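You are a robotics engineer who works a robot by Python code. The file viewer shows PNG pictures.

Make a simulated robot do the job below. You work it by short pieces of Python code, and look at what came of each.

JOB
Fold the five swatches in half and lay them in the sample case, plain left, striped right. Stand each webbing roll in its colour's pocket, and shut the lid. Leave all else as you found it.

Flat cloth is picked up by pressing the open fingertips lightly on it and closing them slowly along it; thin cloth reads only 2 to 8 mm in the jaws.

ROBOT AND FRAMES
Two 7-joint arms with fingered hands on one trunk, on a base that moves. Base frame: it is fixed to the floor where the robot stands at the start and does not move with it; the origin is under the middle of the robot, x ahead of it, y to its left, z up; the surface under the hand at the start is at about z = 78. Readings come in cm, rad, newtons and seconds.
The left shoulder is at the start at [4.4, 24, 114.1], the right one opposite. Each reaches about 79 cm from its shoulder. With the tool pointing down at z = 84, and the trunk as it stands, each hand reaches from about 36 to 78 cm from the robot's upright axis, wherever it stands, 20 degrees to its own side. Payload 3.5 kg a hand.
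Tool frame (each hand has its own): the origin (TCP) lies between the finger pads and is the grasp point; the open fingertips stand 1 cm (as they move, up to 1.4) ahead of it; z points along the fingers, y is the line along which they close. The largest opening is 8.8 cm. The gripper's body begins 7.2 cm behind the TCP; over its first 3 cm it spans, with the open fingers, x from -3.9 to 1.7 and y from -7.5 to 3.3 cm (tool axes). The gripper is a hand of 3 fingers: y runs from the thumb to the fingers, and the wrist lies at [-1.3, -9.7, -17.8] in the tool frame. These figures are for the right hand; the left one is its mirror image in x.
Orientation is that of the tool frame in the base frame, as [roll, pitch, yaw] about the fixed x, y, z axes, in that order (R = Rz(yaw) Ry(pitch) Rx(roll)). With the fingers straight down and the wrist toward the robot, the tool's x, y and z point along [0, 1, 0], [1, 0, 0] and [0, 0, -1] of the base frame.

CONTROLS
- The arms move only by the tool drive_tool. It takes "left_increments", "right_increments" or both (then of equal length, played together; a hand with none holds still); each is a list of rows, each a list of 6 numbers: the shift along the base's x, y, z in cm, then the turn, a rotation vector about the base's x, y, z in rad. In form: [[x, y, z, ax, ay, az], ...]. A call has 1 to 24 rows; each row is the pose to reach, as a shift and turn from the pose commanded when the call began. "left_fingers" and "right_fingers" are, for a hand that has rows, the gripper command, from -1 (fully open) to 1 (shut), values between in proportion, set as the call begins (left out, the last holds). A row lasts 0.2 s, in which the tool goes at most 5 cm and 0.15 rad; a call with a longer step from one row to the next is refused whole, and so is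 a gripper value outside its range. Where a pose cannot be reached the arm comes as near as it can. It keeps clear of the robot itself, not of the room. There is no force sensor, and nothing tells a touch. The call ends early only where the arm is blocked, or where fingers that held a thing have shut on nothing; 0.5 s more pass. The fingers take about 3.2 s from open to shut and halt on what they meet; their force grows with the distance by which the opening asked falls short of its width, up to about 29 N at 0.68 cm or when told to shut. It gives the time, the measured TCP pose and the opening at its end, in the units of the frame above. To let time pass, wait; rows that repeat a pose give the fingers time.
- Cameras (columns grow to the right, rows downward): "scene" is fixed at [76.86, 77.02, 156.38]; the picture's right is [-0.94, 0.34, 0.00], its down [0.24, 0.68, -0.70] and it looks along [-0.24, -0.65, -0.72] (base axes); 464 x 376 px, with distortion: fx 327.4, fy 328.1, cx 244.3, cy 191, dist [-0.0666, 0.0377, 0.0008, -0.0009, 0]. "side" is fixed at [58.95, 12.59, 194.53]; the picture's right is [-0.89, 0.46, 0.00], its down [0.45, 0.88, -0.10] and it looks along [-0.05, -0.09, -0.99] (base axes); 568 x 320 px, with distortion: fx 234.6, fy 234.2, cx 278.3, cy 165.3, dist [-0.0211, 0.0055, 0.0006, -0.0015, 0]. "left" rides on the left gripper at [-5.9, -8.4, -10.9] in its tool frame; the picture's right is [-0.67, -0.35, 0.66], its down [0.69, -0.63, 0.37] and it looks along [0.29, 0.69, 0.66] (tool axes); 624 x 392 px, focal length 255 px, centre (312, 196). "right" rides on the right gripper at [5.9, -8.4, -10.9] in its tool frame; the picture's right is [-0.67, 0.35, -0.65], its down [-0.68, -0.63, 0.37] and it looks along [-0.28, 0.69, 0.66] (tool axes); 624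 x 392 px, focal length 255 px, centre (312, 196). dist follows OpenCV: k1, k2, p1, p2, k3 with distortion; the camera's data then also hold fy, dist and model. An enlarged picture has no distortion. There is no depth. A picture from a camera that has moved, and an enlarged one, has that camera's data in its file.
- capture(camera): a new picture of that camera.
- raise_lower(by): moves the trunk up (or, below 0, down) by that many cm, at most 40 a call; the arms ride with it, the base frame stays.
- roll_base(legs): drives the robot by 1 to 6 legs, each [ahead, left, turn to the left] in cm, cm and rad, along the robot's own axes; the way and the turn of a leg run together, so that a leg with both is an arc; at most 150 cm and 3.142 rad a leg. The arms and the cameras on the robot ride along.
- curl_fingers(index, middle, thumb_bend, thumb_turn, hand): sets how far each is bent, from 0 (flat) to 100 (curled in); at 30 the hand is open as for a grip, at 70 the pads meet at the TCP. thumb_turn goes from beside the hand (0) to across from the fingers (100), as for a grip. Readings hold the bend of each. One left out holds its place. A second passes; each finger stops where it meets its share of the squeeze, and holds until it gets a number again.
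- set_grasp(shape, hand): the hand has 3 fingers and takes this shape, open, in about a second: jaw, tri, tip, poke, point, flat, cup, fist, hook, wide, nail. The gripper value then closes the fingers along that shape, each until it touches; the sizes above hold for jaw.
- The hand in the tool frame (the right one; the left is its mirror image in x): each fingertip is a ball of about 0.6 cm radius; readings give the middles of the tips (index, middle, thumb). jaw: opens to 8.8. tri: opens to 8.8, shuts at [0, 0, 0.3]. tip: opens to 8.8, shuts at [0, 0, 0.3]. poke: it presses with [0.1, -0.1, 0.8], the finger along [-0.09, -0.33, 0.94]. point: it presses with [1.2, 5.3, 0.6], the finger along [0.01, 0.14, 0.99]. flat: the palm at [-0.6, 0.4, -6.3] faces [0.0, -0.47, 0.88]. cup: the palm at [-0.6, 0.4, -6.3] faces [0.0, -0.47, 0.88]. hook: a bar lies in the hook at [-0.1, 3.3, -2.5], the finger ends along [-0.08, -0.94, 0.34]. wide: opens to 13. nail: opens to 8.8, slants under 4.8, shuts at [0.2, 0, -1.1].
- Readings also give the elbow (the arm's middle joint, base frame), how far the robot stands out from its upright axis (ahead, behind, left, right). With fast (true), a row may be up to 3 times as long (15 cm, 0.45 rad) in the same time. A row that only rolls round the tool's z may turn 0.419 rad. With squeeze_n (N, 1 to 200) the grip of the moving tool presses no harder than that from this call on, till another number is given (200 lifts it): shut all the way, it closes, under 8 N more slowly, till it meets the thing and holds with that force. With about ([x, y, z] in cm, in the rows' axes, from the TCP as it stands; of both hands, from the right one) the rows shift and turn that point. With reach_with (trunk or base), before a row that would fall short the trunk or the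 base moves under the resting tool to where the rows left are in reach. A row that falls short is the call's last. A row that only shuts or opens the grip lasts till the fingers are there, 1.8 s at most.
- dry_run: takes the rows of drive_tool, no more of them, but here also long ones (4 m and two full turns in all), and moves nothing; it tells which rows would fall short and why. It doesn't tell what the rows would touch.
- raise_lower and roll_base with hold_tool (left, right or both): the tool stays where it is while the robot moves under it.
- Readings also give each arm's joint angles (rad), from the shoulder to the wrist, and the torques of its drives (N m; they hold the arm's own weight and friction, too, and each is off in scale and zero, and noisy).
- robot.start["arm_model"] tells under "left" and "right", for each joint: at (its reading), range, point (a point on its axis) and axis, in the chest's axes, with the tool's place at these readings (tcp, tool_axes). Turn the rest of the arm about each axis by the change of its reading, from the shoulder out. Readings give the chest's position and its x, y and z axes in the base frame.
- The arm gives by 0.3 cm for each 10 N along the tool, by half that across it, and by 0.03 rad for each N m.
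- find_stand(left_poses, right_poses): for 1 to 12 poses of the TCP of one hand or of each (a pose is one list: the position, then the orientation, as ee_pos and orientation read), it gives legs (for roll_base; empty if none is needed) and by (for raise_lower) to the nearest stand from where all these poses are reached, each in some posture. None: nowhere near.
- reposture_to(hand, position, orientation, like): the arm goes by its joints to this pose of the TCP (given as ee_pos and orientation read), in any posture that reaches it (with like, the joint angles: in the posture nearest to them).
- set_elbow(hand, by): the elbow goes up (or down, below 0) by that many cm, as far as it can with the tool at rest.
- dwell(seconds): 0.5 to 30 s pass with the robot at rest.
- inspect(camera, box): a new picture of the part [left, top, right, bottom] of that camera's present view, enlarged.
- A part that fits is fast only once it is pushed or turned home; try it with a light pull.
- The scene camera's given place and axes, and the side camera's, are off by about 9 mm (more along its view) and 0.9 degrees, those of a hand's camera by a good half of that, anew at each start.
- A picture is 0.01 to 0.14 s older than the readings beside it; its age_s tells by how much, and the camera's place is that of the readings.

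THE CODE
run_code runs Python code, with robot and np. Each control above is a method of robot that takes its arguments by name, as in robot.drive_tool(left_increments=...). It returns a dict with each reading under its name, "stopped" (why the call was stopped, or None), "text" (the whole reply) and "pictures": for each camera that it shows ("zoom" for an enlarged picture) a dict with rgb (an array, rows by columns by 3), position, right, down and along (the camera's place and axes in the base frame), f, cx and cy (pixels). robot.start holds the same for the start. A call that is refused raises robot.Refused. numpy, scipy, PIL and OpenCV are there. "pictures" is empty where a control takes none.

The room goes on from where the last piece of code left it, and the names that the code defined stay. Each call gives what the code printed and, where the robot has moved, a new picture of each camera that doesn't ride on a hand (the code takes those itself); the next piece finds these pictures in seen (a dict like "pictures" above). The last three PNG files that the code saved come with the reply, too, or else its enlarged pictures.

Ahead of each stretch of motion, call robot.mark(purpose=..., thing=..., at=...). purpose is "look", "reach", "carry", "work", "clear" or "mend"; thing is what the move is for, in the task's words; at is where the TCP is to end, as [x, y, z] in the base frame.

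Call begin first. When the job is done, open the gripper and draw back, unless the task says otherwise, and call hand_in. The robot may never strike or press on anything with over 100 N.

Request:
begin()

```text
The code runs in /workdir/runs/start0.
clock: 0.0
left_ee_pos: [36.88, 42.53, 102.26]
left_orientation: [3.142, 0.005, 1.572]
left_grip_width: 8.75
left_shape: jaw
left_bend: [30.0, 30.0, 30.0, 97.0]
left_fingertips: [[-0.4, 4.95, 0.27], [0.98, 4.98, 0.35], [0.0, -4.97, 0.12]]
left_joint angles: [-0.541, 1.463, 0.901, 2.246, 1.812, -1.415, 0.908]
left_joint torques: [2.24, 5.38, 6.16, -0.97, -0.18, 0.12, -0.06]
left_elbow: [0.8, 54.0, 114.1]
right_ee_pos: [43.08, -30.07, 95.24]
right_orientation: [3.142, 0.002, 1.571]
right_grip_width: 8.76
right_shape: jaw
right_bend: [30.0, 30.0, 30.0, 97.0]
right_fingertips: [[0.47, 4.96, 0.2], [-0.88, 5.06, 0.32], [-0.07, -5.06, 0.09]]
right_joint angles: [0.386, 1.011, 0.009, 2.349, 1.522, -2.044, 1.407]
right_joint torques: [6.08, 7.57, 4.39, 1.81, -0.14, 0.17, 0.11]
right_elbow: [15.3, -48.7, 98.8]
trunk travel left (down, up): [-21.9, 23.6]
robot x, y, heading: [0.53, -0.12, 0.005]
stands out: [50.0, 23.0, 60.0, 56.0]
chest position: [1.64, 0.04, 114.16]
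chest axes: [[0.9889, -0.0001, -0.1488], [0.0, 1.0, -0.0004], [0.1488, 0.0004, 0.9889]]
at 0 s; pictures: scene, side
```

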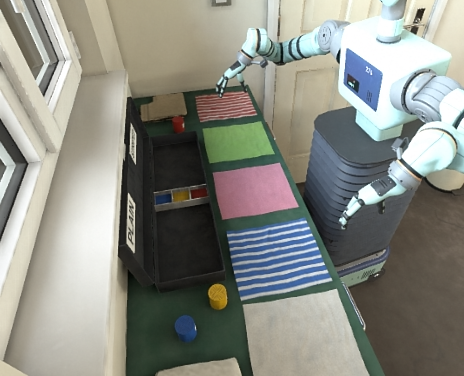

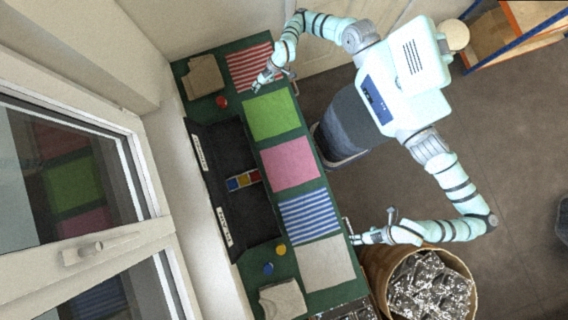

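```python
import numpy as np, cv2, pickle
from PIL import Image
print(robot.start.keys())
for k,v in robot.start['pictures'].items():
    print(k,{a:b for a,b in v.items() if a!='rgb'})
print(robot.start['arm_model'])
print(robot.start['text'])
r=robot.inspect(camera='scene',box=[100,70,340,290])
print({a:b for a,b in r['pictures']['zoom'].items() if a!='rgb'}, r['pictures']['zoom']['rgb'].shape)
r2=robot.inspect(camera='side',box=[150,20,400,320])
print({a:b for a,b in r2['pictures']['zoom'].items() if a!='rgb'}, r2['pictures']['zoom']['rgb'].shape)
```

```text
dict_keys(['stopped', 'text', 'clock', 'left_ee_pos', 'left_orientation', 'left_grip_width', 'left_shape', 'left_bend', 'left_fingertips', 'left_joint angles', 'left_joint torques', 'left_elbow', 'right_ee_pos', 'right_orientation', 'right_grip_width', 'right_shape', 'right_bend', 'right_fingertips', 'right_joint angles', 'right_joint torques', 'right_elbow', 'trunk travel left (down, up)', 'robot x, y, heading', 'stands out', 'chest position', 'chest axes', 'pictures', 'arm_model'])
scene {'position': array([ 76.86,  77.02, 156.38]), 'right': array([-0.9402,  0.3407,  0.    ]), 'down': array([ 0.2448,  0.6755, -0.6955]), 'along': array([-0.237 , -0.6539, -0.7185]), 'f': 327.4, 'cx': 244.3, 'cy': 191.0, 'fy': 328.1, 'dist': array([-0.0666,  0.0377,  0.0008, -0.0009,  0.    ]), 'model': 'radial', 'age_s': 0.04}
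right {'position': array([ 34.68, -24.15, 106.17]), 'right': array([ 0.3484, -0.6691,  0.6565]), 'down': array([-0.63  , -0.6858, -0.3646]), 'along': array([ 0.6942, -0.2866, -0.6604]), 'f': 255.1, 'cx': 312.0, 'cy': 196.0, 'age_s': 0.049}
left {'position': array([ 28.53,  36.66, 113.24]), 'right': array([-0.3473, -0.6739, -0.6521]), 'down': array([-0.6311,  0.6823, -0.369 ]), 'along': array([ 0.6936,  0.2834, -0.6623]), 'f': 255.1, 'cx': 312.0, 'cy': 196.0, 'age_s': 0.042}
side {'position': array([ 58.95,  12.59, 194.53]), 'right': array([-0.8898,  0.4563,  0.    ]), 'down': array([ 0.4538,  0.8849, -0.105 ]), 'along': array([-0.0479, -0.0935, -0.9945]), 'f': 234.6, 'cx': 278.3, 'cy': 165.3, 'fy': 234.2, 'dist': array([-0.0211,  0.0055,  0.0006, -0.0015,  0.    ]), 'model': 'radial', 'age_s': 0.084}
{'left': {'at': [-0.5407, 1.46189, 0.90094, 2.24554, 1.81148, -1.41616, 0.90809], 'range': [[-1.15192, 2.96706], [-0.40143, 2.56563], [-2.56563, 2.56563], [0.03491, 2.51327], [-2.86234, 2.86234], [-2.86234, 2.86234], [-3.00197, 3.00197]], 'point': [[3.78, 17.26, 0.1], [2.76, 23.91, 0.38], [0.91, 32.74, -0.12], [-0.8, 53.95, -0.18], [7.98, 52.45, 3.39], [24.15, 43.76, 9.79], [28.08, 43.76, 5.94]], 'axis': [[0.0006, -0.9552, -0.2959], [0.8582, 0.1523, -0.4902], [0.2046, -0.9773, 0.0546], [0.3805, 0.0281, -0.9243], [-0.832, 0.4466, -0.329], [-0.8341, -0.5345, -0.1364], [-0.715, 0.0017, 0.6991]], 'slides': [False, False, False, False, False, False, False], 'tcp': [36.4, 42.45, -6.33], 'tool_axes': [[-0.0015, 1.0, -0.0039], [0.9886, 0.002, 0.1503], [0.1503, -0.0037, -0.9886]]}, 'right': {'at': [0.38554, 1.00967, 0.00855, 2.34852, 1.5214, -2.04343, 1.40761], 'range': [[-1.15192, 2.96706], [-0.40143, 2.56563], [-2.56563, 2.56563], [0.03491, 2.51327], [-2.86234, 2.86234], [-2.86234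, 2.86234], [-3.00197, 3.00197]], 'point': [[3.79, -17.34, 0.09], [4.54, -24.04, 0.23], [7.12, -31.54, -4.1], [15.82, -48.73, -13.12], [22.47, -44.2, -7.89], [31.36, -31.4, 3.73], [35.29, -31.41, -0.12]], 'axis': [[-0.0005, -0.9555, 0.2952], [-0.9259, -0.1111, -0.361], [0.2862, -0.83, -0.4787], [-0.2543, -0.5475, 0.7972], [0.4575, 0.6582, 0.5979], [0.9549, -0.1411, 0.2613], [0.715, -0.0004, -0.6991]], 'slides': [False, False, False, False, False, False, False], 'tcp': [43.61, -30.14, -12.4], 'tool_axes': [[0.0005, 1.0, -0.0001], [0.9886, -0.0005, 0.1503], [0.1503, -0.0001, -0.9886]]}}
clock: 0.0
left_ee_pos: [36.88, 42.53, 102.26]
left_orientation: [3.142, 0.005, 1.572]
left_grip_width: 8.75
left_shape: jaw
left_bend: [30.0, 30.0, 30.0, 97.0]
left_fingertips: [[-0.4, 4.95, 0.27], [0.98, 4.98, 0.35], [0.0, -4.97, 0.12]]
left_joint angles: [-0.541, 1.463, 0.901, 2.246, 1.812, -1.415, 0.908]
left_joint torques: [2.24, 5.38, 6.16, -0.97, -0.18, 0.12, -0.06]
left_elbow: [0.8, 54.0, 114.1]
right_ee_pos: [43.08, -30.07, 95.24]
right_orientation: [3.142, 0.002, 1.571]
right_grip_width: 8.76
right_shape: jaw
right_bend: [30.0, 30.0, 30.0, 97.0]
right_fingertips: [[0.47, 4.96, 0.2], [-0.88, 5.06, 0.32], [-0.07, -5.06, 0.09]]
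right_joint angles: [0.386, 1.011, 0.009, 2.349, 1.522, -2.044, 1.407]
right_joint torques: [6.08, 7.57, 4.39, 1.81, -0.14, 0.17, 0.11]
right_elbow: [15.3, -48.7, 98.8]
trunk travel left (down, up): [-21.9, 23.6]
robot x, y, heading: [0.53, -0.12, 0.005]
stands out: [50.0, 23.0, 60.0, 56.0]
chest position: [1.64, 0.04, 114.16]
chest axes: [[0.9889, -0.0001, -0.1488], [0.0, 1.0, -0.0004], [0.1488, 0.0004, 0.9889]]
{'position': array([ 76.86,  77.02, 156.38]), 'right': array([-0.9402,  0.3407,  0.    ]), 'down': array([ 0.2448,  0.6755, -0.6955]), 'along': array([-0.237 , -0.6539, -0.7185]), 'f': 557.5, 'cx': 274.2, 'cy': 209.5, 'age_s': 0.04} (380, 464, 3)
{'position': array([ 58.95,  12.59, 194.53]), 'right': array([-0.8898,  0.4563,  0.    ]), 'down': array([ 0.4538,  0.8849, -0.105 ]), 'along': array([-0.0479, -0.0935, -0.9945]), 'f': 245.7, 'cx': 286.9, 'cy': 154.7, 'age_s': 0.084} (319, 568, 3)
at 0 s; pictures: 002_zoom.png, 003_zoom.png
```

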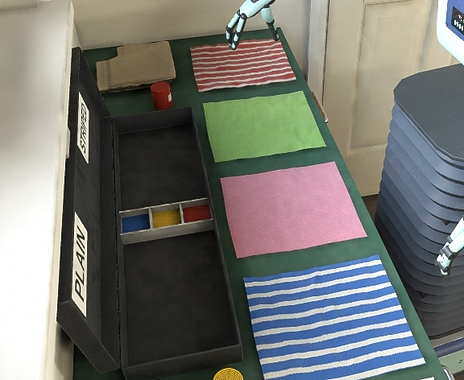

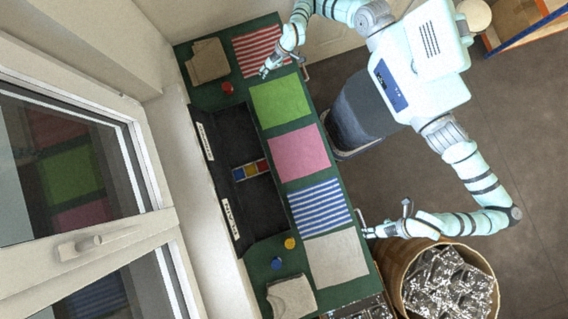

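```python
import os
from scipy.spatial.transform import Rotation as Rot
def ray(p,u,v):
    fy=p.get('fy',p['f'])
    if 'dist' in p and p['dist'] is not None:
        K=np.array([[p['f'],0,p['cx']],[0,fy,p['cy']],[0,0,1.]])
        x,y=cv2.undistortPoints(np.array([[[u,v]]],float),K,np.array(p['dist'],float))[0,0]
    else:
        x=(u-p['cx'])/p['f']; y=(v-p['cy'])/fy
    d=p['along']+x*p['right']+y*p['down']
    return np.array(p['position'],float), d/np.linalg.norm(d)
def onz(p,u,v,z):
    o,d=ray(p,u,v); return o+d*(z-o[2])/d[2]
def proj(p,P):
    P=np.asarray(P,float); q=P-p['position']
    zz=q@p['along']; x=(q@p['right'])/zz; y=(q@p['down'])/zz
    if 'dist' in p and p['dist'] is not None:
        k1,k2,p1,p2,k3=p['dist']; r2=x*x+y*y
        s=1+k1*r2+k2*r2*r2+k3*r2**3
        x,y=x*s+2*p1*x*y+p2*(r2+2*x*x), y*s+p1*(r2+2*y*y)+2*p2*x*y
    u=x*p['f']+p['cx']; v=y*p.get('fy',p['f'])+p['cy']
    u=np.where(zz>0,u,-1e4)
    return np.stack([u,v],-1)
def tri(obs):
    A=np.zeros((3,3));b=np.zeros(3)
    for p,u,v in obs:
        o,d=ray(p,u,v); M=np.eye(3)-np.outer(d,d); A+=M;b+=M@o
    P=np.linalg.solve(A,b)
    return P,[round(float(np.linalg.norm(np.cross(P-ray(p,u,v)[0],ray(p,u,v)[1]))),2) for p,u,v in obs]
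def ortho(pics,z,xr,yr,s=8,grid=5,name=None,gain=1.0):
    # picture: up = +x, left = +y
    W=int((yr[1]-yr[0])*s);H=int((xr[1]-xr[0])*s)
    ys=yr[1]-(np.arange(W)+.5)/s; xs=xr[1]-(np.arange(H)+.5)/s
    Y,X=np.meshgrid(ys,xs); P=np.stack([X,Y,np.full_like(X,z)],-1)
    out=np.zeros((H,W,3),np.uint8); best=np.full((H,W),-1e9)
    if isinstance(pics,dict): pics=[pics]
    for p in pics:
        uv=proj(p,P).astype(np.float32); h,w=p['rgb'].shape[:2]
        m=np.minimum(np.minimum(uv[...,0],w-1-uv[...,0]),np.minimum(uv[...,1],h-1-uv[...,1]))
        im=cv2.remap(np.ascontiguousarray(p['rgb']),uv[...,0]-0.0,uv[...,1]-0.0,cv2.INTER_CUBIC)
        ok=(m>0)&(m>best); out[ok]=im[ok]; best[ok]=m[ok]
    if gain!=1: out=(255*(out/255.)**(1/gain)).astype(np.uint8)
    raw=out.copy()
    if grid:
        ov=out.copy()
        for x in np.arange(np.ceil(xr[0]/grid)*grid,xr[1],grid):
            r=int((xr[1]-x)*s); cv2.line(ov,(0,r),(W,r),(255,255,0),1)
        for y in np.arange(np.ceil(yr[0]/grid)*grid,yr[1],grid):
            c=int((yr[1]-y)*s); cv2.line(ov,(c,0),(c,H),(255,255,0),1)
        out=cv2.addWeighted(ov,0.3,out,0.7,0)
        for x in np.arange(np.ceil(xr[0]/grid)*grid,xr[1],grid):
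            r=int((xr[1]-x)*s); cv2.putText(out,'%g'%x,(2,r+4),cv2.FONT_HERSHEY_SIMPLEX,0.4,(0,255,255),1)
        for y in np.arange(np.ceil(yr[0]/grid)*grid,yr[1],grid):
            c=int((yr[1]-y)*s); cv2.putText(out,'%g'%y,(c-10,12),cv2.FONT_HERSHEY_SIMPLEX,0.4,(0,255,255),1)
    if name: Image.fromarray(out).save(name)
    return raw
def zoom(cam,box):
    return robot.inspect(camera=cam,box=[int(b) for b in box])['pictures']['zoom']
def save(p,name,k=1,gain=1):
    im=p['rgb'] if isinstance(p,dict) else p
    if gain!=1: im=(255*(im/255.)**(1/gain)).astype(np.uint8)
    if k!=1: im=cv2.resize(im,None,fx=k,fy=k,interpolation=cv2.INTER_CUBIC)
    Image.fromarray(im).save(name)
sc_t=[zoom('scene',[x,y,x+116,y+94]) for x in (110,190,270) for y in (75,145,215,282)]
si_t=[zoom('side',[x,y,x+142,y+80]) for x in (160,250) for y in (20,75,130,185,240)]
ortho(sc_t,78,(20,90),(-70,70),s=10,name='o_scene.png',gain=1.3)
ortho(si_t,78,(20,90),(-70,70),s=10,name='o_side.png',gain=1.3)
im=np.vstack([robot.start['pictures']['left']['rgb'],robot.start['pictures']['right']['rgb']])
save(im,'hands.png',1.5)
```

```text
at 0 s; pictures: o_scene.png, o_side.png, hands.png
```

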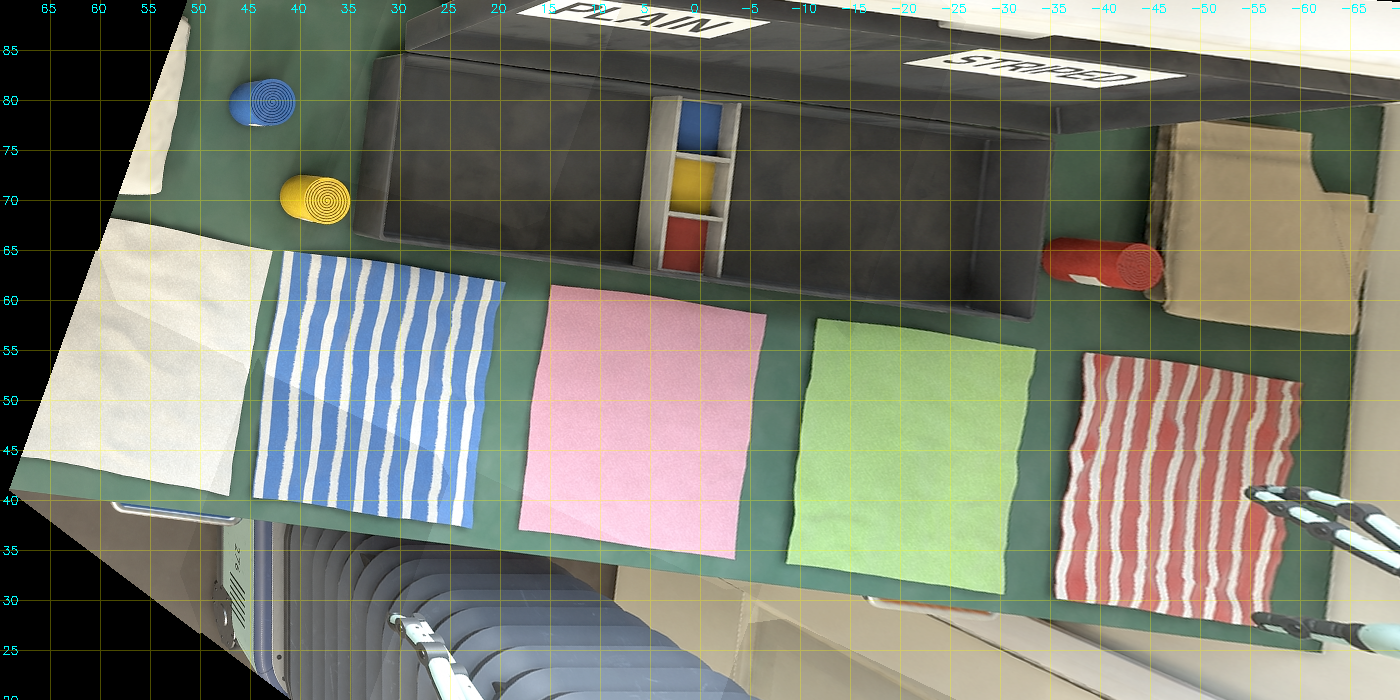

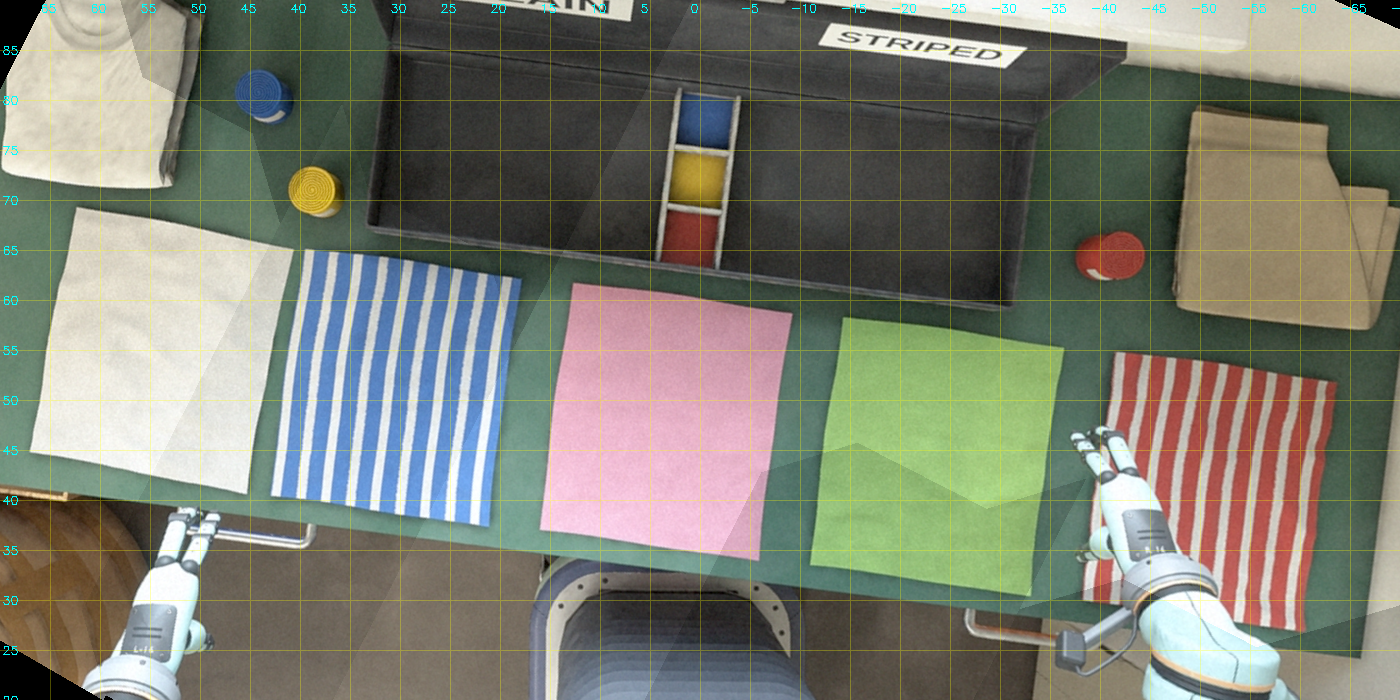

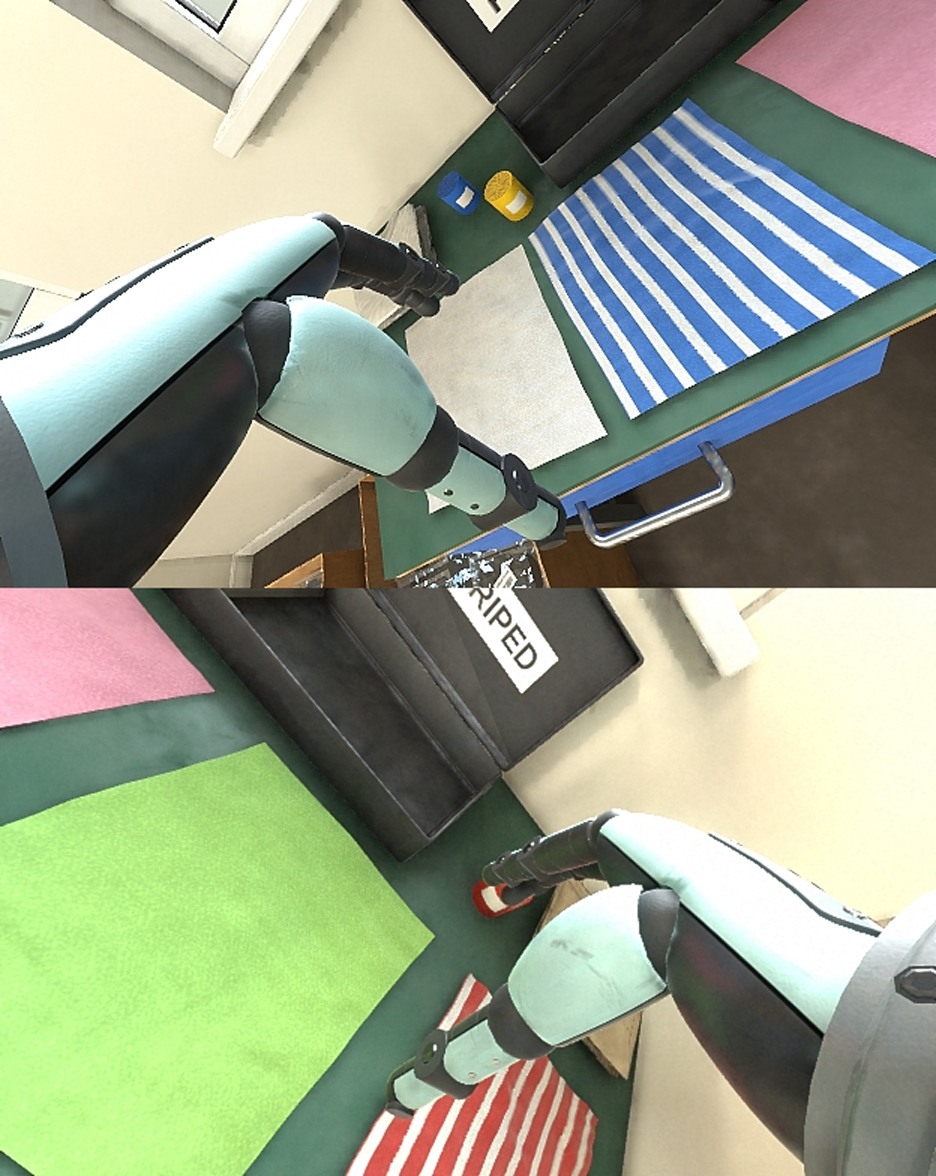

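```python
def tiles(cam,xs,ys,w,h):
    return [zoom(cam,[x,y,x+w,y+h]) for x in xs for y in ys]
L0=robot.capture(camera='left')['pictures']['left']; R0=robot.capture(camera='right')['pictures']['right']
l_t=tiles('left',(250,340,416),(0,90,180,250),208,130)
r_t=tiles('right',(0,110,220),(0,90,180,260),208,130)
ortho(l_t+[L0],78,(20,90),(-70,70),s=10,name='o_left.png',gain=1.3)
ortho(r_t+[R0],78,(20,90),(-70,70),s=10,name='o_right.png',gain=1.3)
print({a:b for a,b in l_t[0].items() if a!='rgb'})
```

```text
{'position': array([ 28.53,  36.66, 113.24]), 'right': array([-0.3473, -0.6739, -0.6521]), 'down': array([-0.6311,  0.6823, -0.369 ]), 'along': array([ 0.6936,  0.2834, -0.6623]), 'f': 765.2, 'cx': 186.0, 'cy': 588.0, 'age_s': 0.042}
at 0 s; pictures: o_left.png, o_right.png
```

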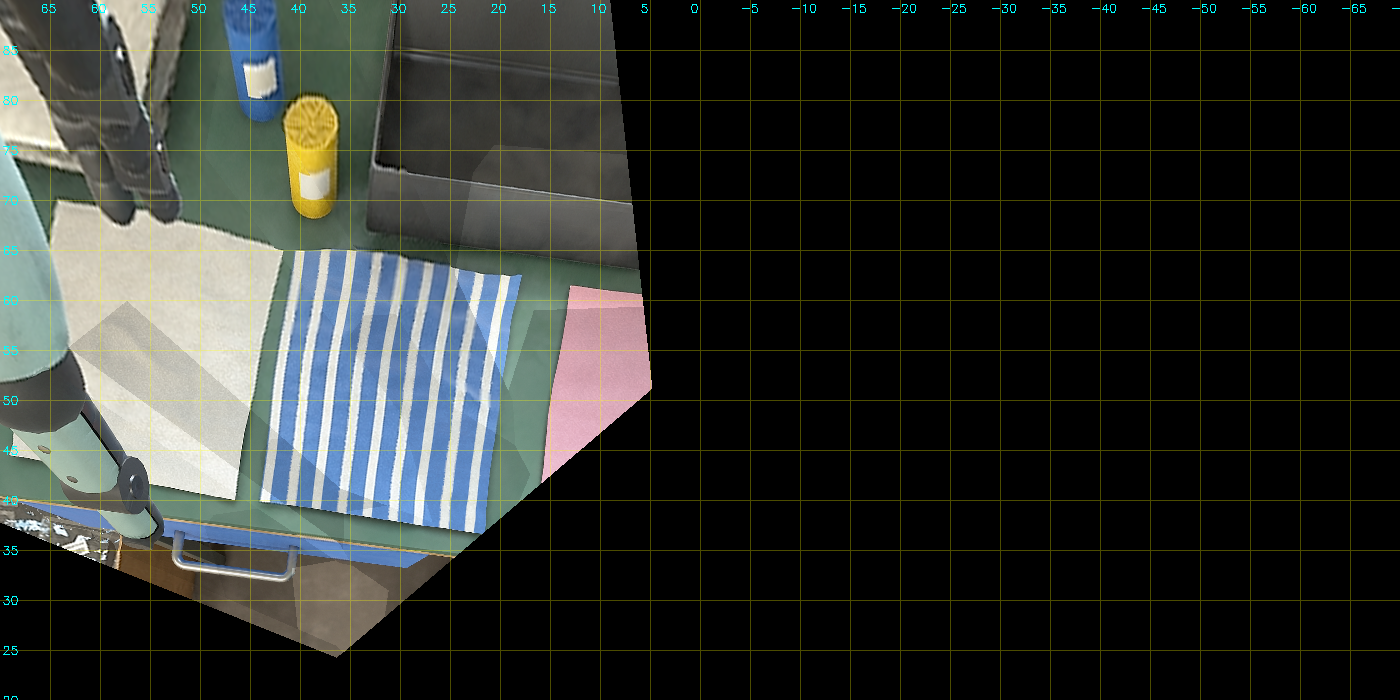

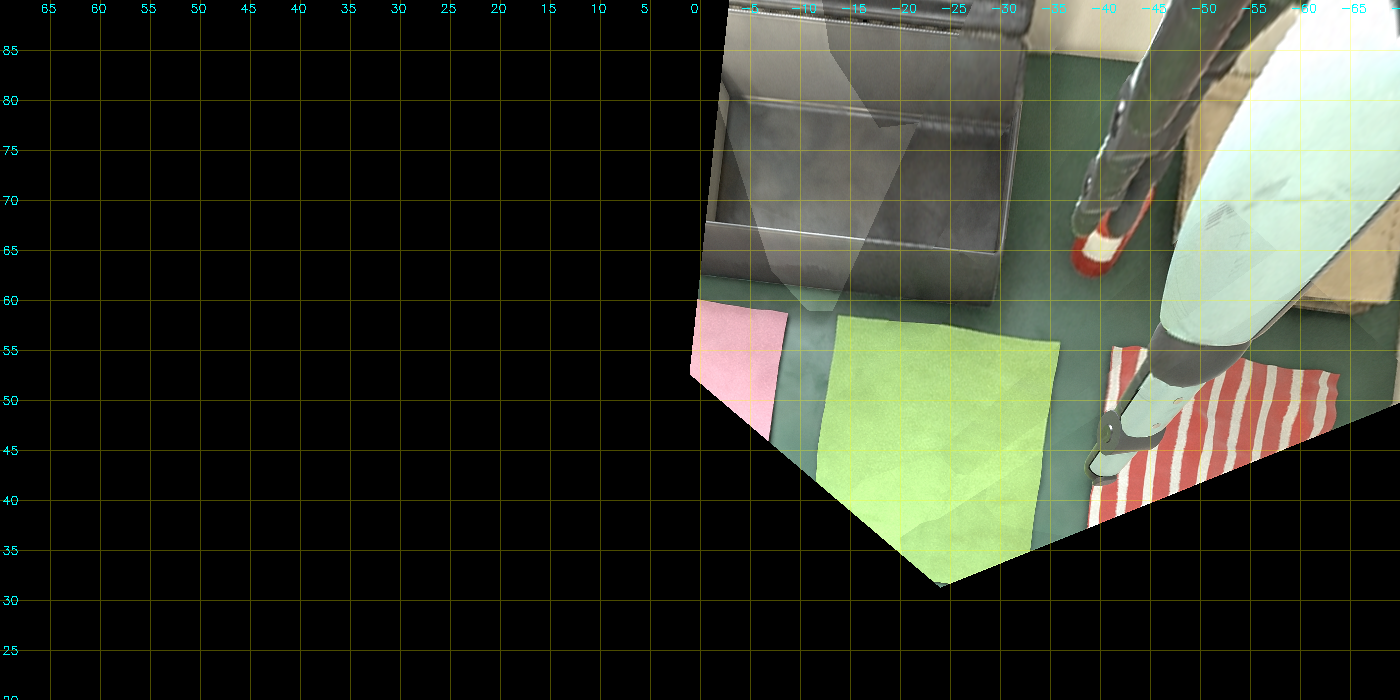

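```python
za=zoom('side',[220,0,504,160]); zb=zoom('side',[284,160,568,320]); zc=zoom('scene',[200,0,464,214]); zd=zoom('scene',[232,150,464,338])
save(np.vstack([za['rgb'],zb['rgb']]),'a.png',2,1.3)
save(zc,'b.png',2,1.3); save(zd,'c.png',2,1.5)
print([p['rgb'].shape for p in (za,zb,zc,zd)])
```

```text
[(319, 568, 3), (319, 568, 3), (380, 464, 3), (380, 464, 3)]
at 0 s; pictures: a.png, b.png, c.png
```

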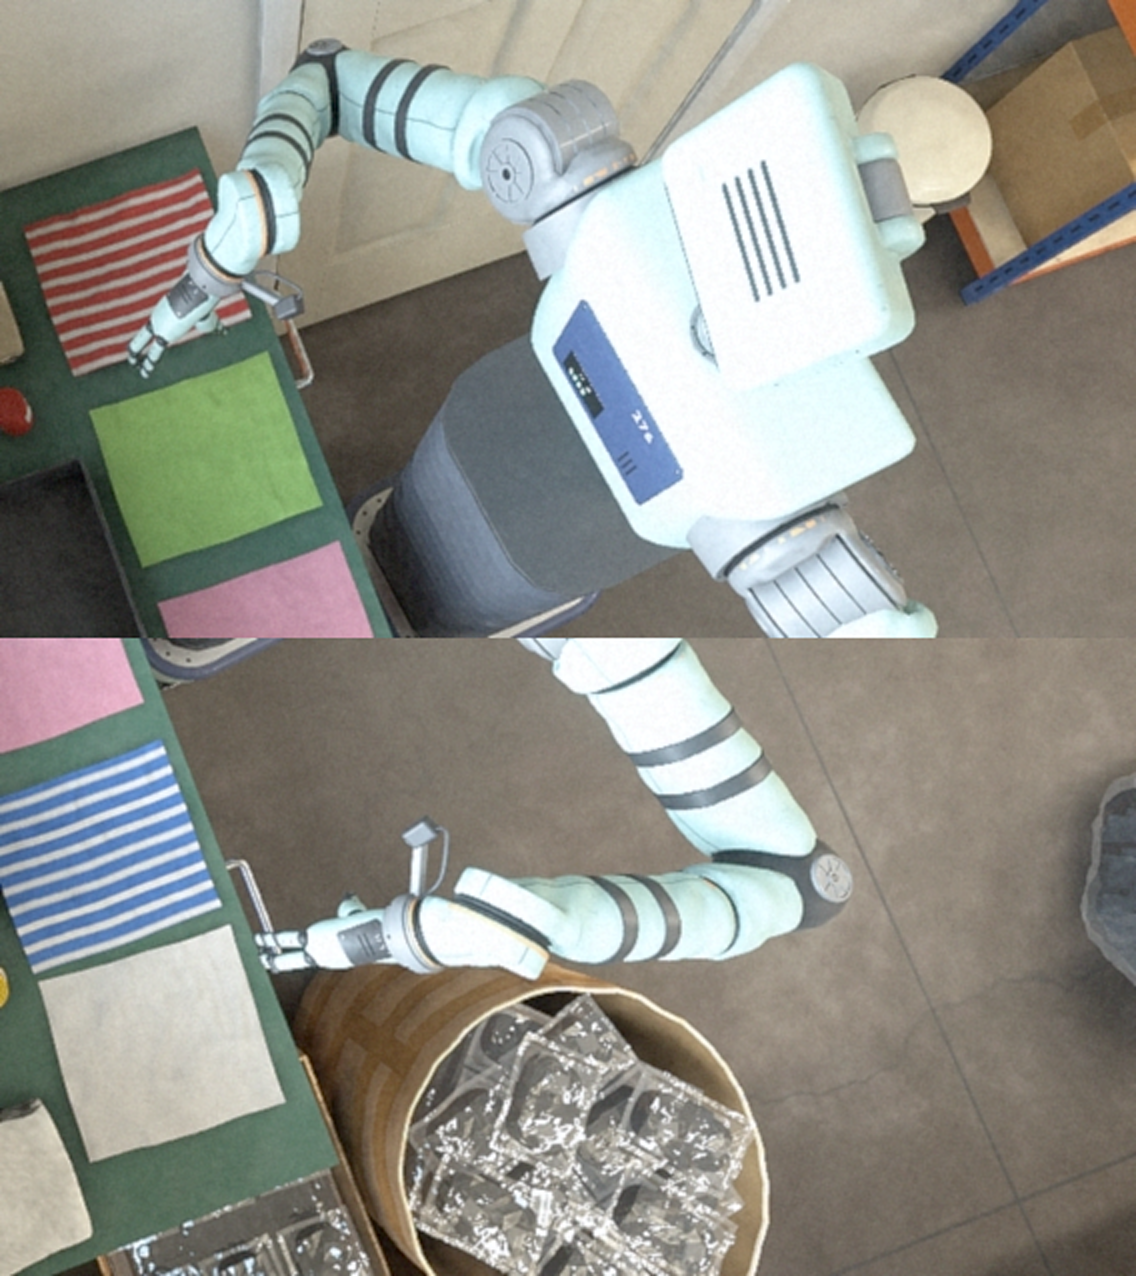

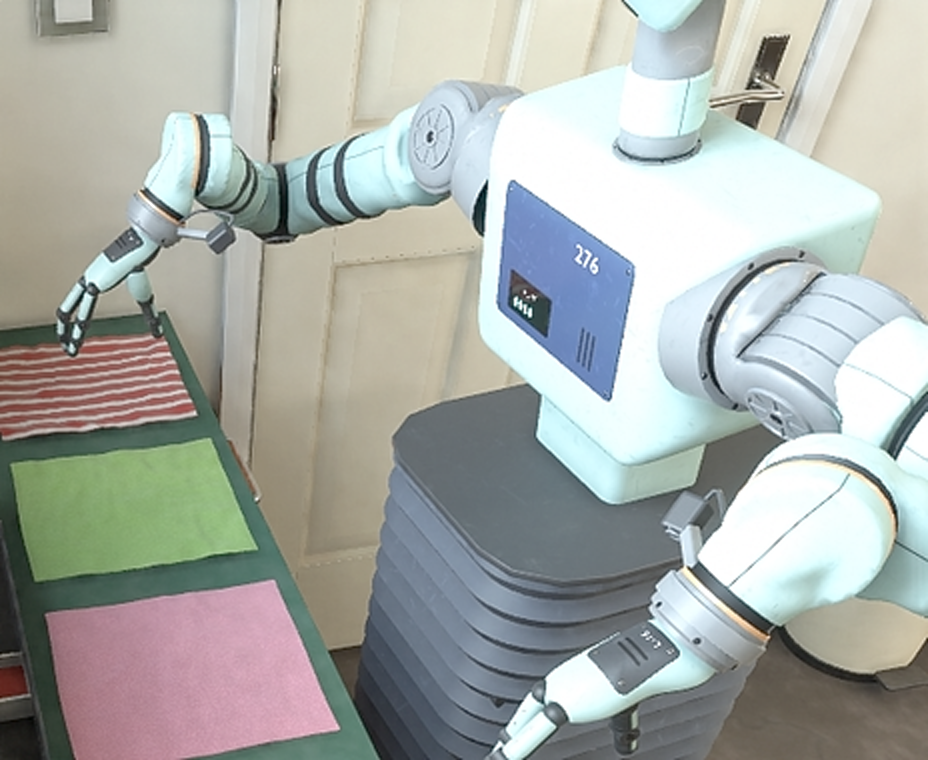

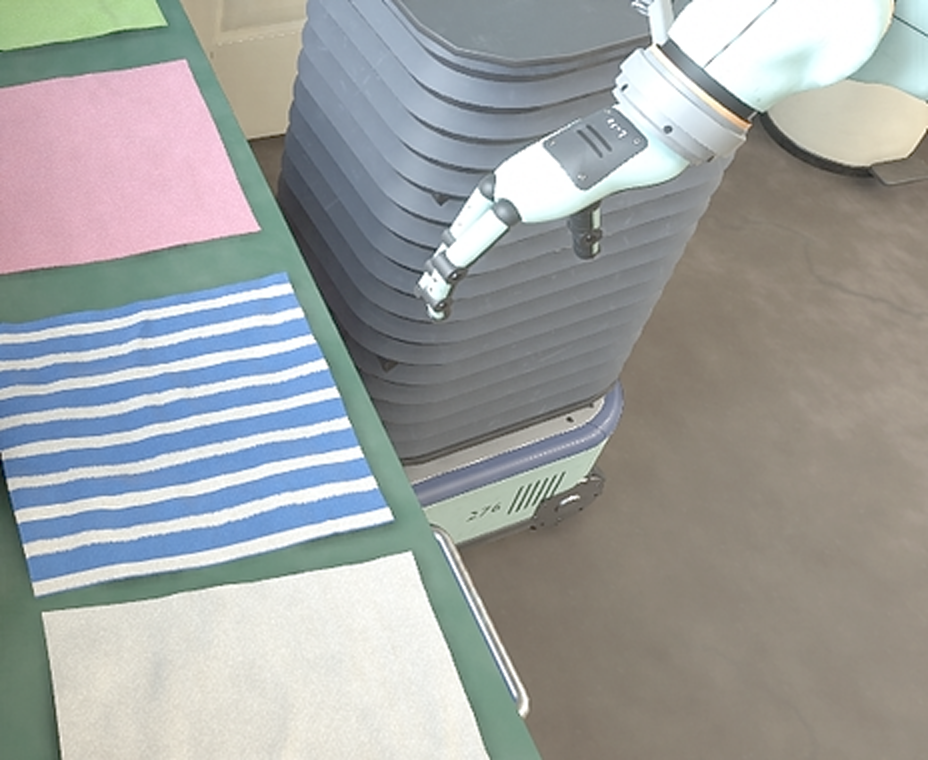

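```python
from scipy.optimize import least_squares
SC0=robot.start['pictures']['scene']; SI0=robot.start['pictures']['side']
def o2w(px,py): return np.array([90-(py+.5)/10,70-(px+.5)/10,78.])
obsd={'scene':{'wNR':(229,495),'wFR':(272,251),'bFL':(283,251),'bFR':(505,282),'bNR':(472,527),'bNL':(253,497),'pFL':(551,285),'pFR':(767,315),'pNR':(735,559),'pNL':(519,529),'gFL':(817,319),'gFR':(1036,349),'gNR':(1004,594),'gNL':(787,563),'rFL':(1084,353),'rFR':(1303,383),'rNR':(1270,627),'rNL':(1054,598)},
'side':{'wFL':(77,207),'wFR':(293,249),'wNR':(247,493),'wNL':(30,451),'bFL':(305,249),'bFR':(522,279),'bNR':(489,526),'bNL':(271,495),'pFL':(573,283),'pFR':(793,313),'pNR':(759,560),'pNL':(540,529),'gFL':(843,317),'gFR':(1064,348),'gNR':(1031,595),'gNL':(810,564),'rFL':(1115,352),'rFR':(1337,382),'rNR':(1305,630),'rNL':(1083,600)},
'left':{'wFL':(57,200),'wFR':(283,251),'wNR':(236,500),'bFL':(295,251),'bFR':(522,276),'bNR':(484,534),'bNL':(260,501),'pFL':(570,285)},
'right':{'pFR':(788,313),'gFL':(837,316),'gFR':(1060,342),'rFL':(1113,346),'rFR':(1340,374)}}
cams0={'scene':SC0,'side':SI0,'left':L0,'right':R0}
def pin(p):
    return {k:v for k,v in p.items() if k not in('dist','fy')}
OBS=[] # (cam, picdata, name, uv, sigma_px)
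for c,d in obsd.items():
    for n,(px,py) in d.items():
        OBS.append((c,pin(cams0[c]),n,proj(pin(cams0[c]),o2w(px,py)),0.4 if c in('scene','side') else 0.6))
def corr(p,c,par):
    # par: shift (camera axes) and small turn (camera axes)
    q=dict(p); A=np.stack([p['right'],p['down'],p['along']],1)
    A2=A@Rot.from_rotvec(par[3:6]).as_matrix()
    q['position']=p['position']+A@par[:3]; q['right'],q['down'],q['along']=A2.T
    return q
def tcpR(r,h): return Rot.from_euler('xyz',r[h+'_orientation']).as_matrix()
def tipsw(r,h): return np.array(r[h+'_ee_pos'])+np.array(r[h+'_fingertips'])@tcpR(r,h).T
names=sorted({o[2] for o in OBS}); CN=['scene','side','left','right']
def solveBA(OBS,known={},free={}):
    names=sorted({o[2] for o in OBS if o[2] not in known and o[2] not in free}); fn=list(free)
    x0=np.concatenate([np.zeros(24),[78.2]]+[onz([o for o in OBS if o[2]==n][0][1],*[o for o in OBS if o[2]==n][0][3],78)[:2] for n in names]+[free[n] for n in fn])
    def unpack(x):
        P={n:np.array([x[25+2*i],x[26+2*i],x[24]]) for i,n in enumerate(names)}
        b=25+2*len(names)
        P.update({n:x[b+3*i:b+3*i+3] for i,n in enumerate(fn)}); P.update(known); return P
    def res(x):
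        P=unpack(x); out=[]
        for c,p,n,uv,sg in OBS:
            i=CN.index(c); out+=list((proj(corr(p,c,x[6*i:6*i+6]),P[n])-uv)/sg)
        for i,c in enumerate(CN):
            k=1 if i<2 else 0.55
            out+=list(x[6*i:6*i+3]/(k*np.array([.5,.5,.9])))+list(x[6*i+3:6*i+6]/(k*0.009))
        out.append((x[24]-78.2)/0.6)
        return np.array(out)
    s=least_squares(res,x0,loss='soft_l1')
    return {c:s.x[6*i:6*i+6] for i,c in enumerate(CN)},unpack(s.x),s.x[24],s
CP,PTS,ZT,s=solveBA(OBS)
np.set_printoptions(precision=3,suppress=True,linewidth=160)
print(CP,ZT,s.cost)
for n in PTS: print(n,PTS[n])
def C(p,c): return corr(p,c,CP[c])
# fingertips
ims=[]
for h in('left','right'):
    T=tipsw(robot.start,h)
    row=[]
    for c in('scene','side'):
        uv=proj(C(cams0[c],c),T.mean(0)); w=70 if c=='scene' else 80
        z=zoom(c,[uv[0]-w/2,uv[1]-w/2*(0.81 if c=='scene' else .56),uv[0]+w/2,uv[1]+w/2*(0.81 if c=='scene' else .56)])
        im=z['rgb'].copy()
        for t in proj(C(z,c),T): cv2.circle(im,tuple(int(round(a)) for a in t),3,(255,0,0),1)
        row.append(np.pad(im,((0,380-im.shape[0]),(0,0),(0,0))))
    ims.append(np.hstack(row))
save(np.vstack(ims),'tips.png',1.3)
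```

```text
{'scene': array([ 0.054, -0.512, -0.566,  0.004, -0.005,  0.002]), 'side': array([ 0.132,  0.012, -0.845, -0.006,  0.002, -0.002]), 'left': array([ 0.037, -0.163,  0.899, -0.003,  0.   , -0.003]), 'right': array([-0.183,  0.031, -0.172, -0.001, -0.003,  0.01 ])} 78.07688522026493 16.58687201222812
bFL [64.993 40.7   78.077]
bFR [62.129 18.468 78.077]
bNL [40.269 43.916 78.077]
bNR [37.162 21.901 78.077]
gFL [ 58.227 -13.494  78.077]
gFR [ 55.298 -35.704  78.077]
gNL [ 33.513 -10.354  78.077]
gNR [ 30.405 -32.495  78.077]
pFL [61.634 13.584 78.077]
pFR [58.607 -8.548 78.077]
pNL [36.953 16.857 78.077]
pNR [33.898 -5.149 78.077]
rFL [ 54.844 -40.892  78.077]
rFR [ 51.834 -63.115  78.077]
rNL [ 29.953 -37.674  78.077]
rNR [ 26.999 -59.85   78.077]
wFL [69.401 63.716 78.077]
wFR [64.999 41.871 78.077]
wNL [44.628 68.342 78.077]
wNR [40.392 46.292 78.077]
at 0 s; pictures: tips.png
```

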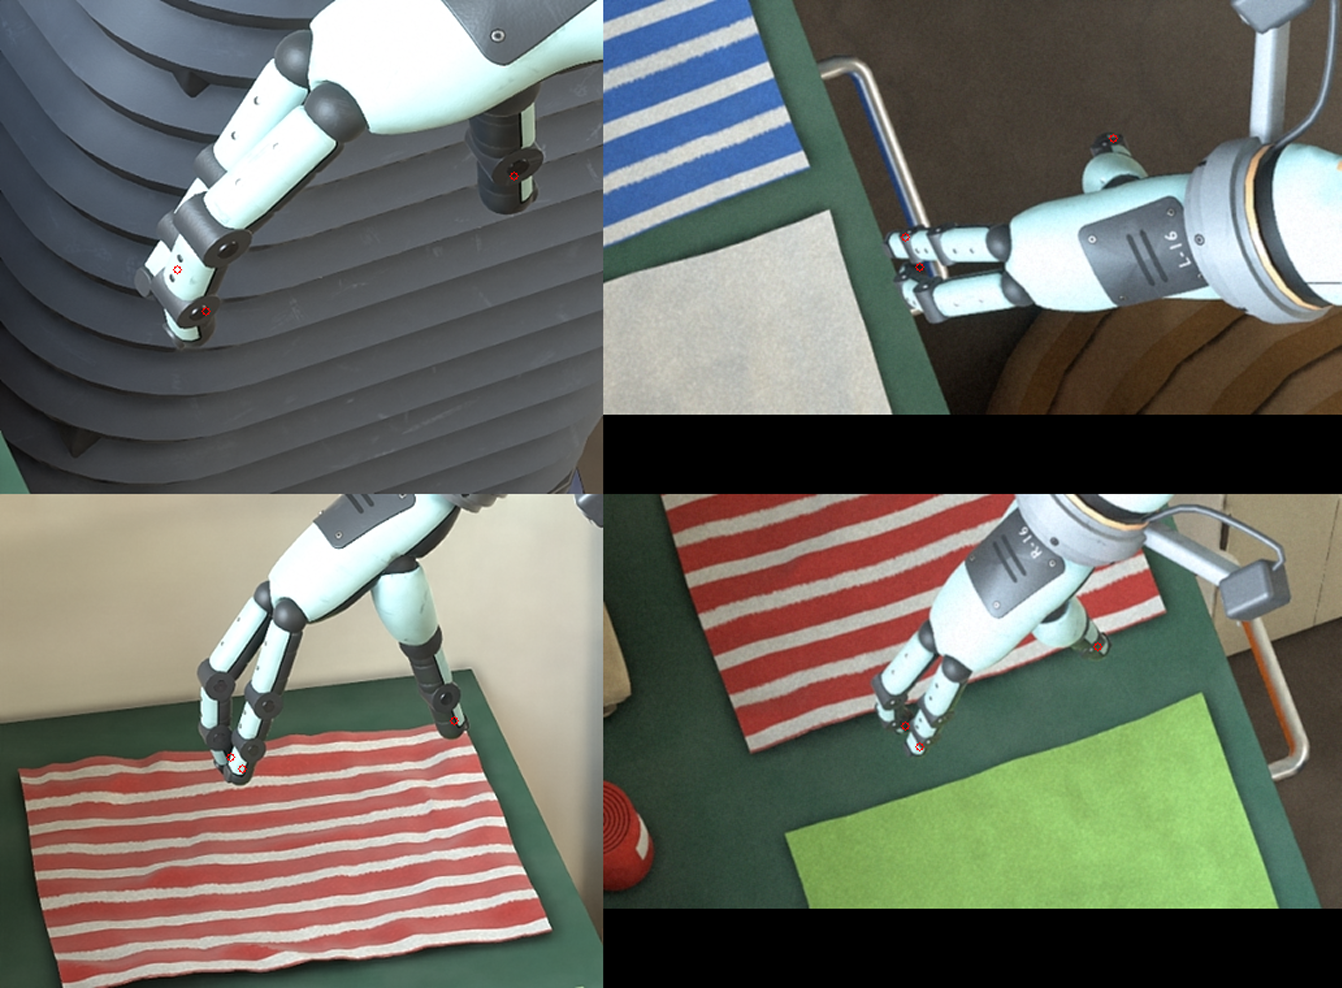

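```python
zt={}
ims=[]
for h in('left','right'):
    T=tipsw(robot.start,h); row=[]
    for k,pt in enumerate((T[:2].mean(0),T[2])):
        uv=proj(cams0[h],pt); w=104
        b=[uv[0]-w/2,min(uv[1]-w*.314,392-66),uv[0]+w/2,min(uv[1]+w*.314,391)]
        z=zoom(h,b); zt[h,k]=z
        im=z['rgb'].copy(); im=(255*(im/255.)**(1/1.5)).astype(np.uint8)
        for t,P in zip(proj(z,T),T):
            cv2.circle(im,tuple(int(round(a)) for a in t),int(0.6*z['f']/((P-z['position'])@z['along'])),(255,0,0),1)
            cv2.circle(im,tuple(int(round(a)) for a in t),2,(255,0,0),1)
        print(h,k,proj(z,T),im.shape)
        row.append(im[:390])
    ims.append(np.hstack(row))
save(np.vstack(ims),'tips.png')
```

```text
left 0 [[349.982 159.739]
 [280.466 238.22 ]
 [712.506 997.311]] (392, 624, 3)
left 1 [[ -51.64  -647.589]
 [-121.862 -568.311]
 [ 314.57   198.497]] (392, 624, 3)
right 0 [[ 281.46   158.801]
 [ 349.48   234.311]
 [ -80.794 1025.63 ]] (392, 624, 3)
right 1 [[ 677.46  -669.199]
 [ 745.48  -593.689]
 [ 315.206  197.63 ]] (392, 624, 3)
at 0 s; pictures: tips.png
```

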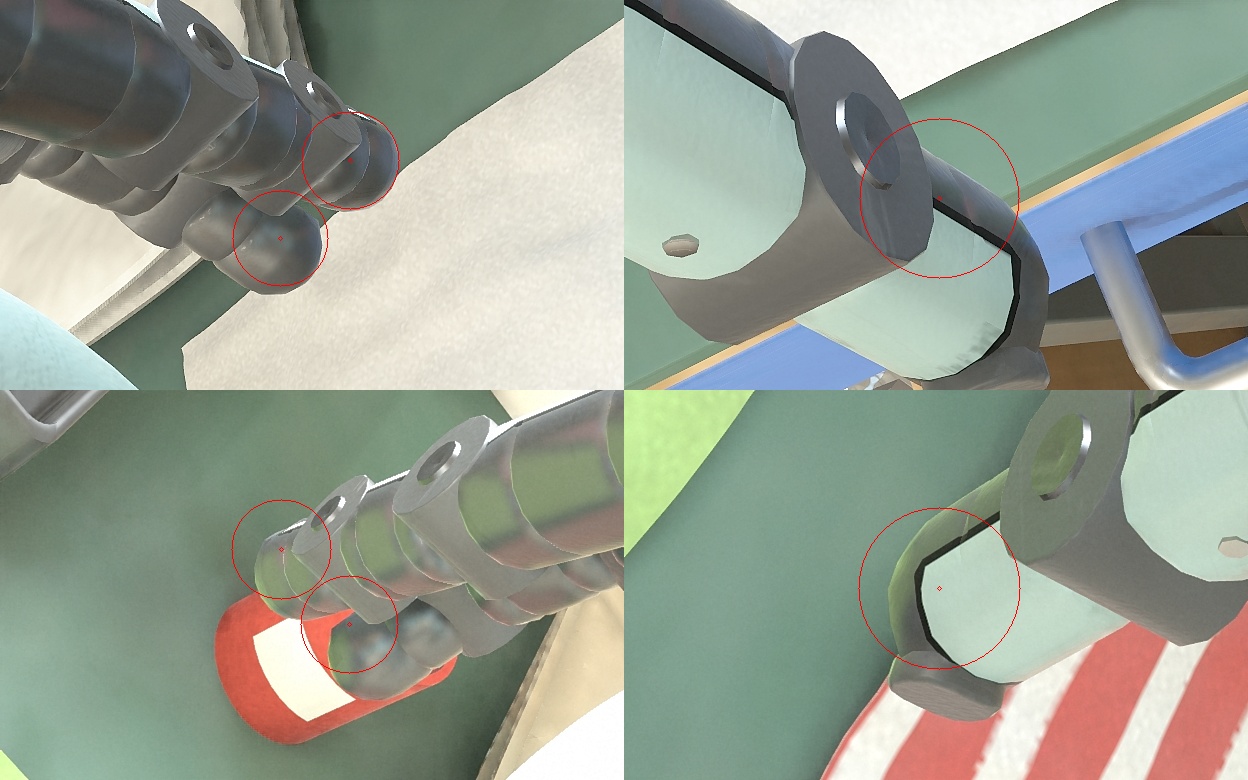

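```python
known={}
for h in('left','right'):
    for n,t in zip('imt',tipsw(robot.start,h)): known[h[0]+'_'+n]=t
OB2=list(OBS)
OB2+=[('left',zt['left',0],'l_i',np.array([347,163]),7),('left',zt['left',0],'l_m',np.array([272,245]),7),('left',zt['left',1],'l_t',np.array([341,290]),14),
('right',zt['right',0],'r_i',np.array([303,178]),7),('right',zt['right',0],'r_m',np.array([378,262]),7),('right',zt['right',1],'r_t',np.array([346,200]),14)]
zz={}
for h in('left','right'):
    T=tipsw(robot.start,h)
    for c in('scene','side'):
        uv=proj(C(cams0[c],c),T.mean(0)); w=70 if c=='scene' else 80
        zz[h,c]=zoom(c,[uv[0]-w/2,uv[1]-w/2*(0.81 if c=='scene' else .56),uv[0]+w/2,uv[1]+w/2*(0.81 if c=='scene' else .56)])
def a(h,c,n,x,y,sg=4):
    OB2.append((c,zz[h,c],n,np.array([x/1.3-(464 if c=='side' else 0),y/1.3-(380 if h=='right' else 0)]),sg))
a('left','scene','l_m',189,325);a('left','scene','l_t',510,193);a('left','side','l_i',899,243);a('left','side','l_t',1108,145)
a('right','scene','r_i',240,774);a('right','scene','r_t',453,727);a('right','side','r_i',917,745);a('right','side','r_t',1098,647)
CP,PTS,ZT,s=solveBA(OB2,known)
print(CP,ZT,s.cost)
for n in PTS: print(n,PTS[n])
print(s.fun[2*len(OBS):2*len(OB2)])
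z1=zoom('scene',[105,190,245,304]); z2=zoom('scene',[105,85,245,199])
z3=zoom('side',[175,105,325,190]); z4=zoom('side',[175,185,325,270])
save(np.hstack([z1['rgb'],z2['rgb']]),'a.png',2,1.8)
save(np.vstack([z3['rgb'],z4['rgb']]),'b.png',2,1.8)
print(z1['rgb'].shape,z3['rgb'].shape)
```

```text
{'scene': array([ 0.4  , -0.844, -0.395,  0.003, -0.007, -0.001]), 'side': array([ 0.175, -0.063, -0.619, -0.006,  0.003, -0.005]), 'left': array([-0.043, -0.153,  0.764, -0.003,  0.002, -0.006]), 'right': array([-0.204, -0.229, -0.312,  0.001, -0.004,  0.007])} 78.45124391764317 22.808548307762088
bFL [64.648 40.645 78.451]
bFR [61.874 18.51  78.451]
bNL [40.051 43.781 78.451]
bNR [37.033 21.899 78.451]
gFL [ 58.08  -13.309  78.451]
gFR [ 55.254 -35.376  78.451]
gNL [ 33.475 -10.276  78.451]
gNR [ 30.46  -32.31   78.451]
pFL [61.393 13.655 78.451]
pFR [58.44  -8.399 78.451]
pNL [36.805 16.815 78.451]
pNR [33.84  -5.096 78.451]
rFL [ 54.822 -40.537  78.451]
rFR [ 51.907 -62.656  78.451]
rNL [ 30.029 -37.462  78.451]
rNR [ 27.168 -59.519  78.451]
wFL [68.936 63.506 78.451]
wFR [64.652 41.81  78.451]
wNL [44.275 68.099 78.451]
wNR [40.165 46.14  78.451]
l_i [ 41.83   42.135 101.99 ]
l_m [ 41.859  43.514 101.903]
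l_t [ 31.91   42.523 102.142]
r_i [ 48.04  -29.599  95.037]
r_m [ 48.14 -30.95  94.92]
r_t [ 38.02  -30.141  95.152]
[-0.028  0.382  0.261  0.252 -0.672 -1.191 -0.102  0.146 -1.237 -1.389  1.079  0.619  1.578  0.121 -0.458 -0.523  0.19  -0.264  0.077 -0.323  0.015 -0.337
 -0.004 -0.533 -0.     0.063 -0.372 -0.27 ]
(380, 464, 3) (319, 568, 3)
at 0 s; pictures: a.png, b.png
```

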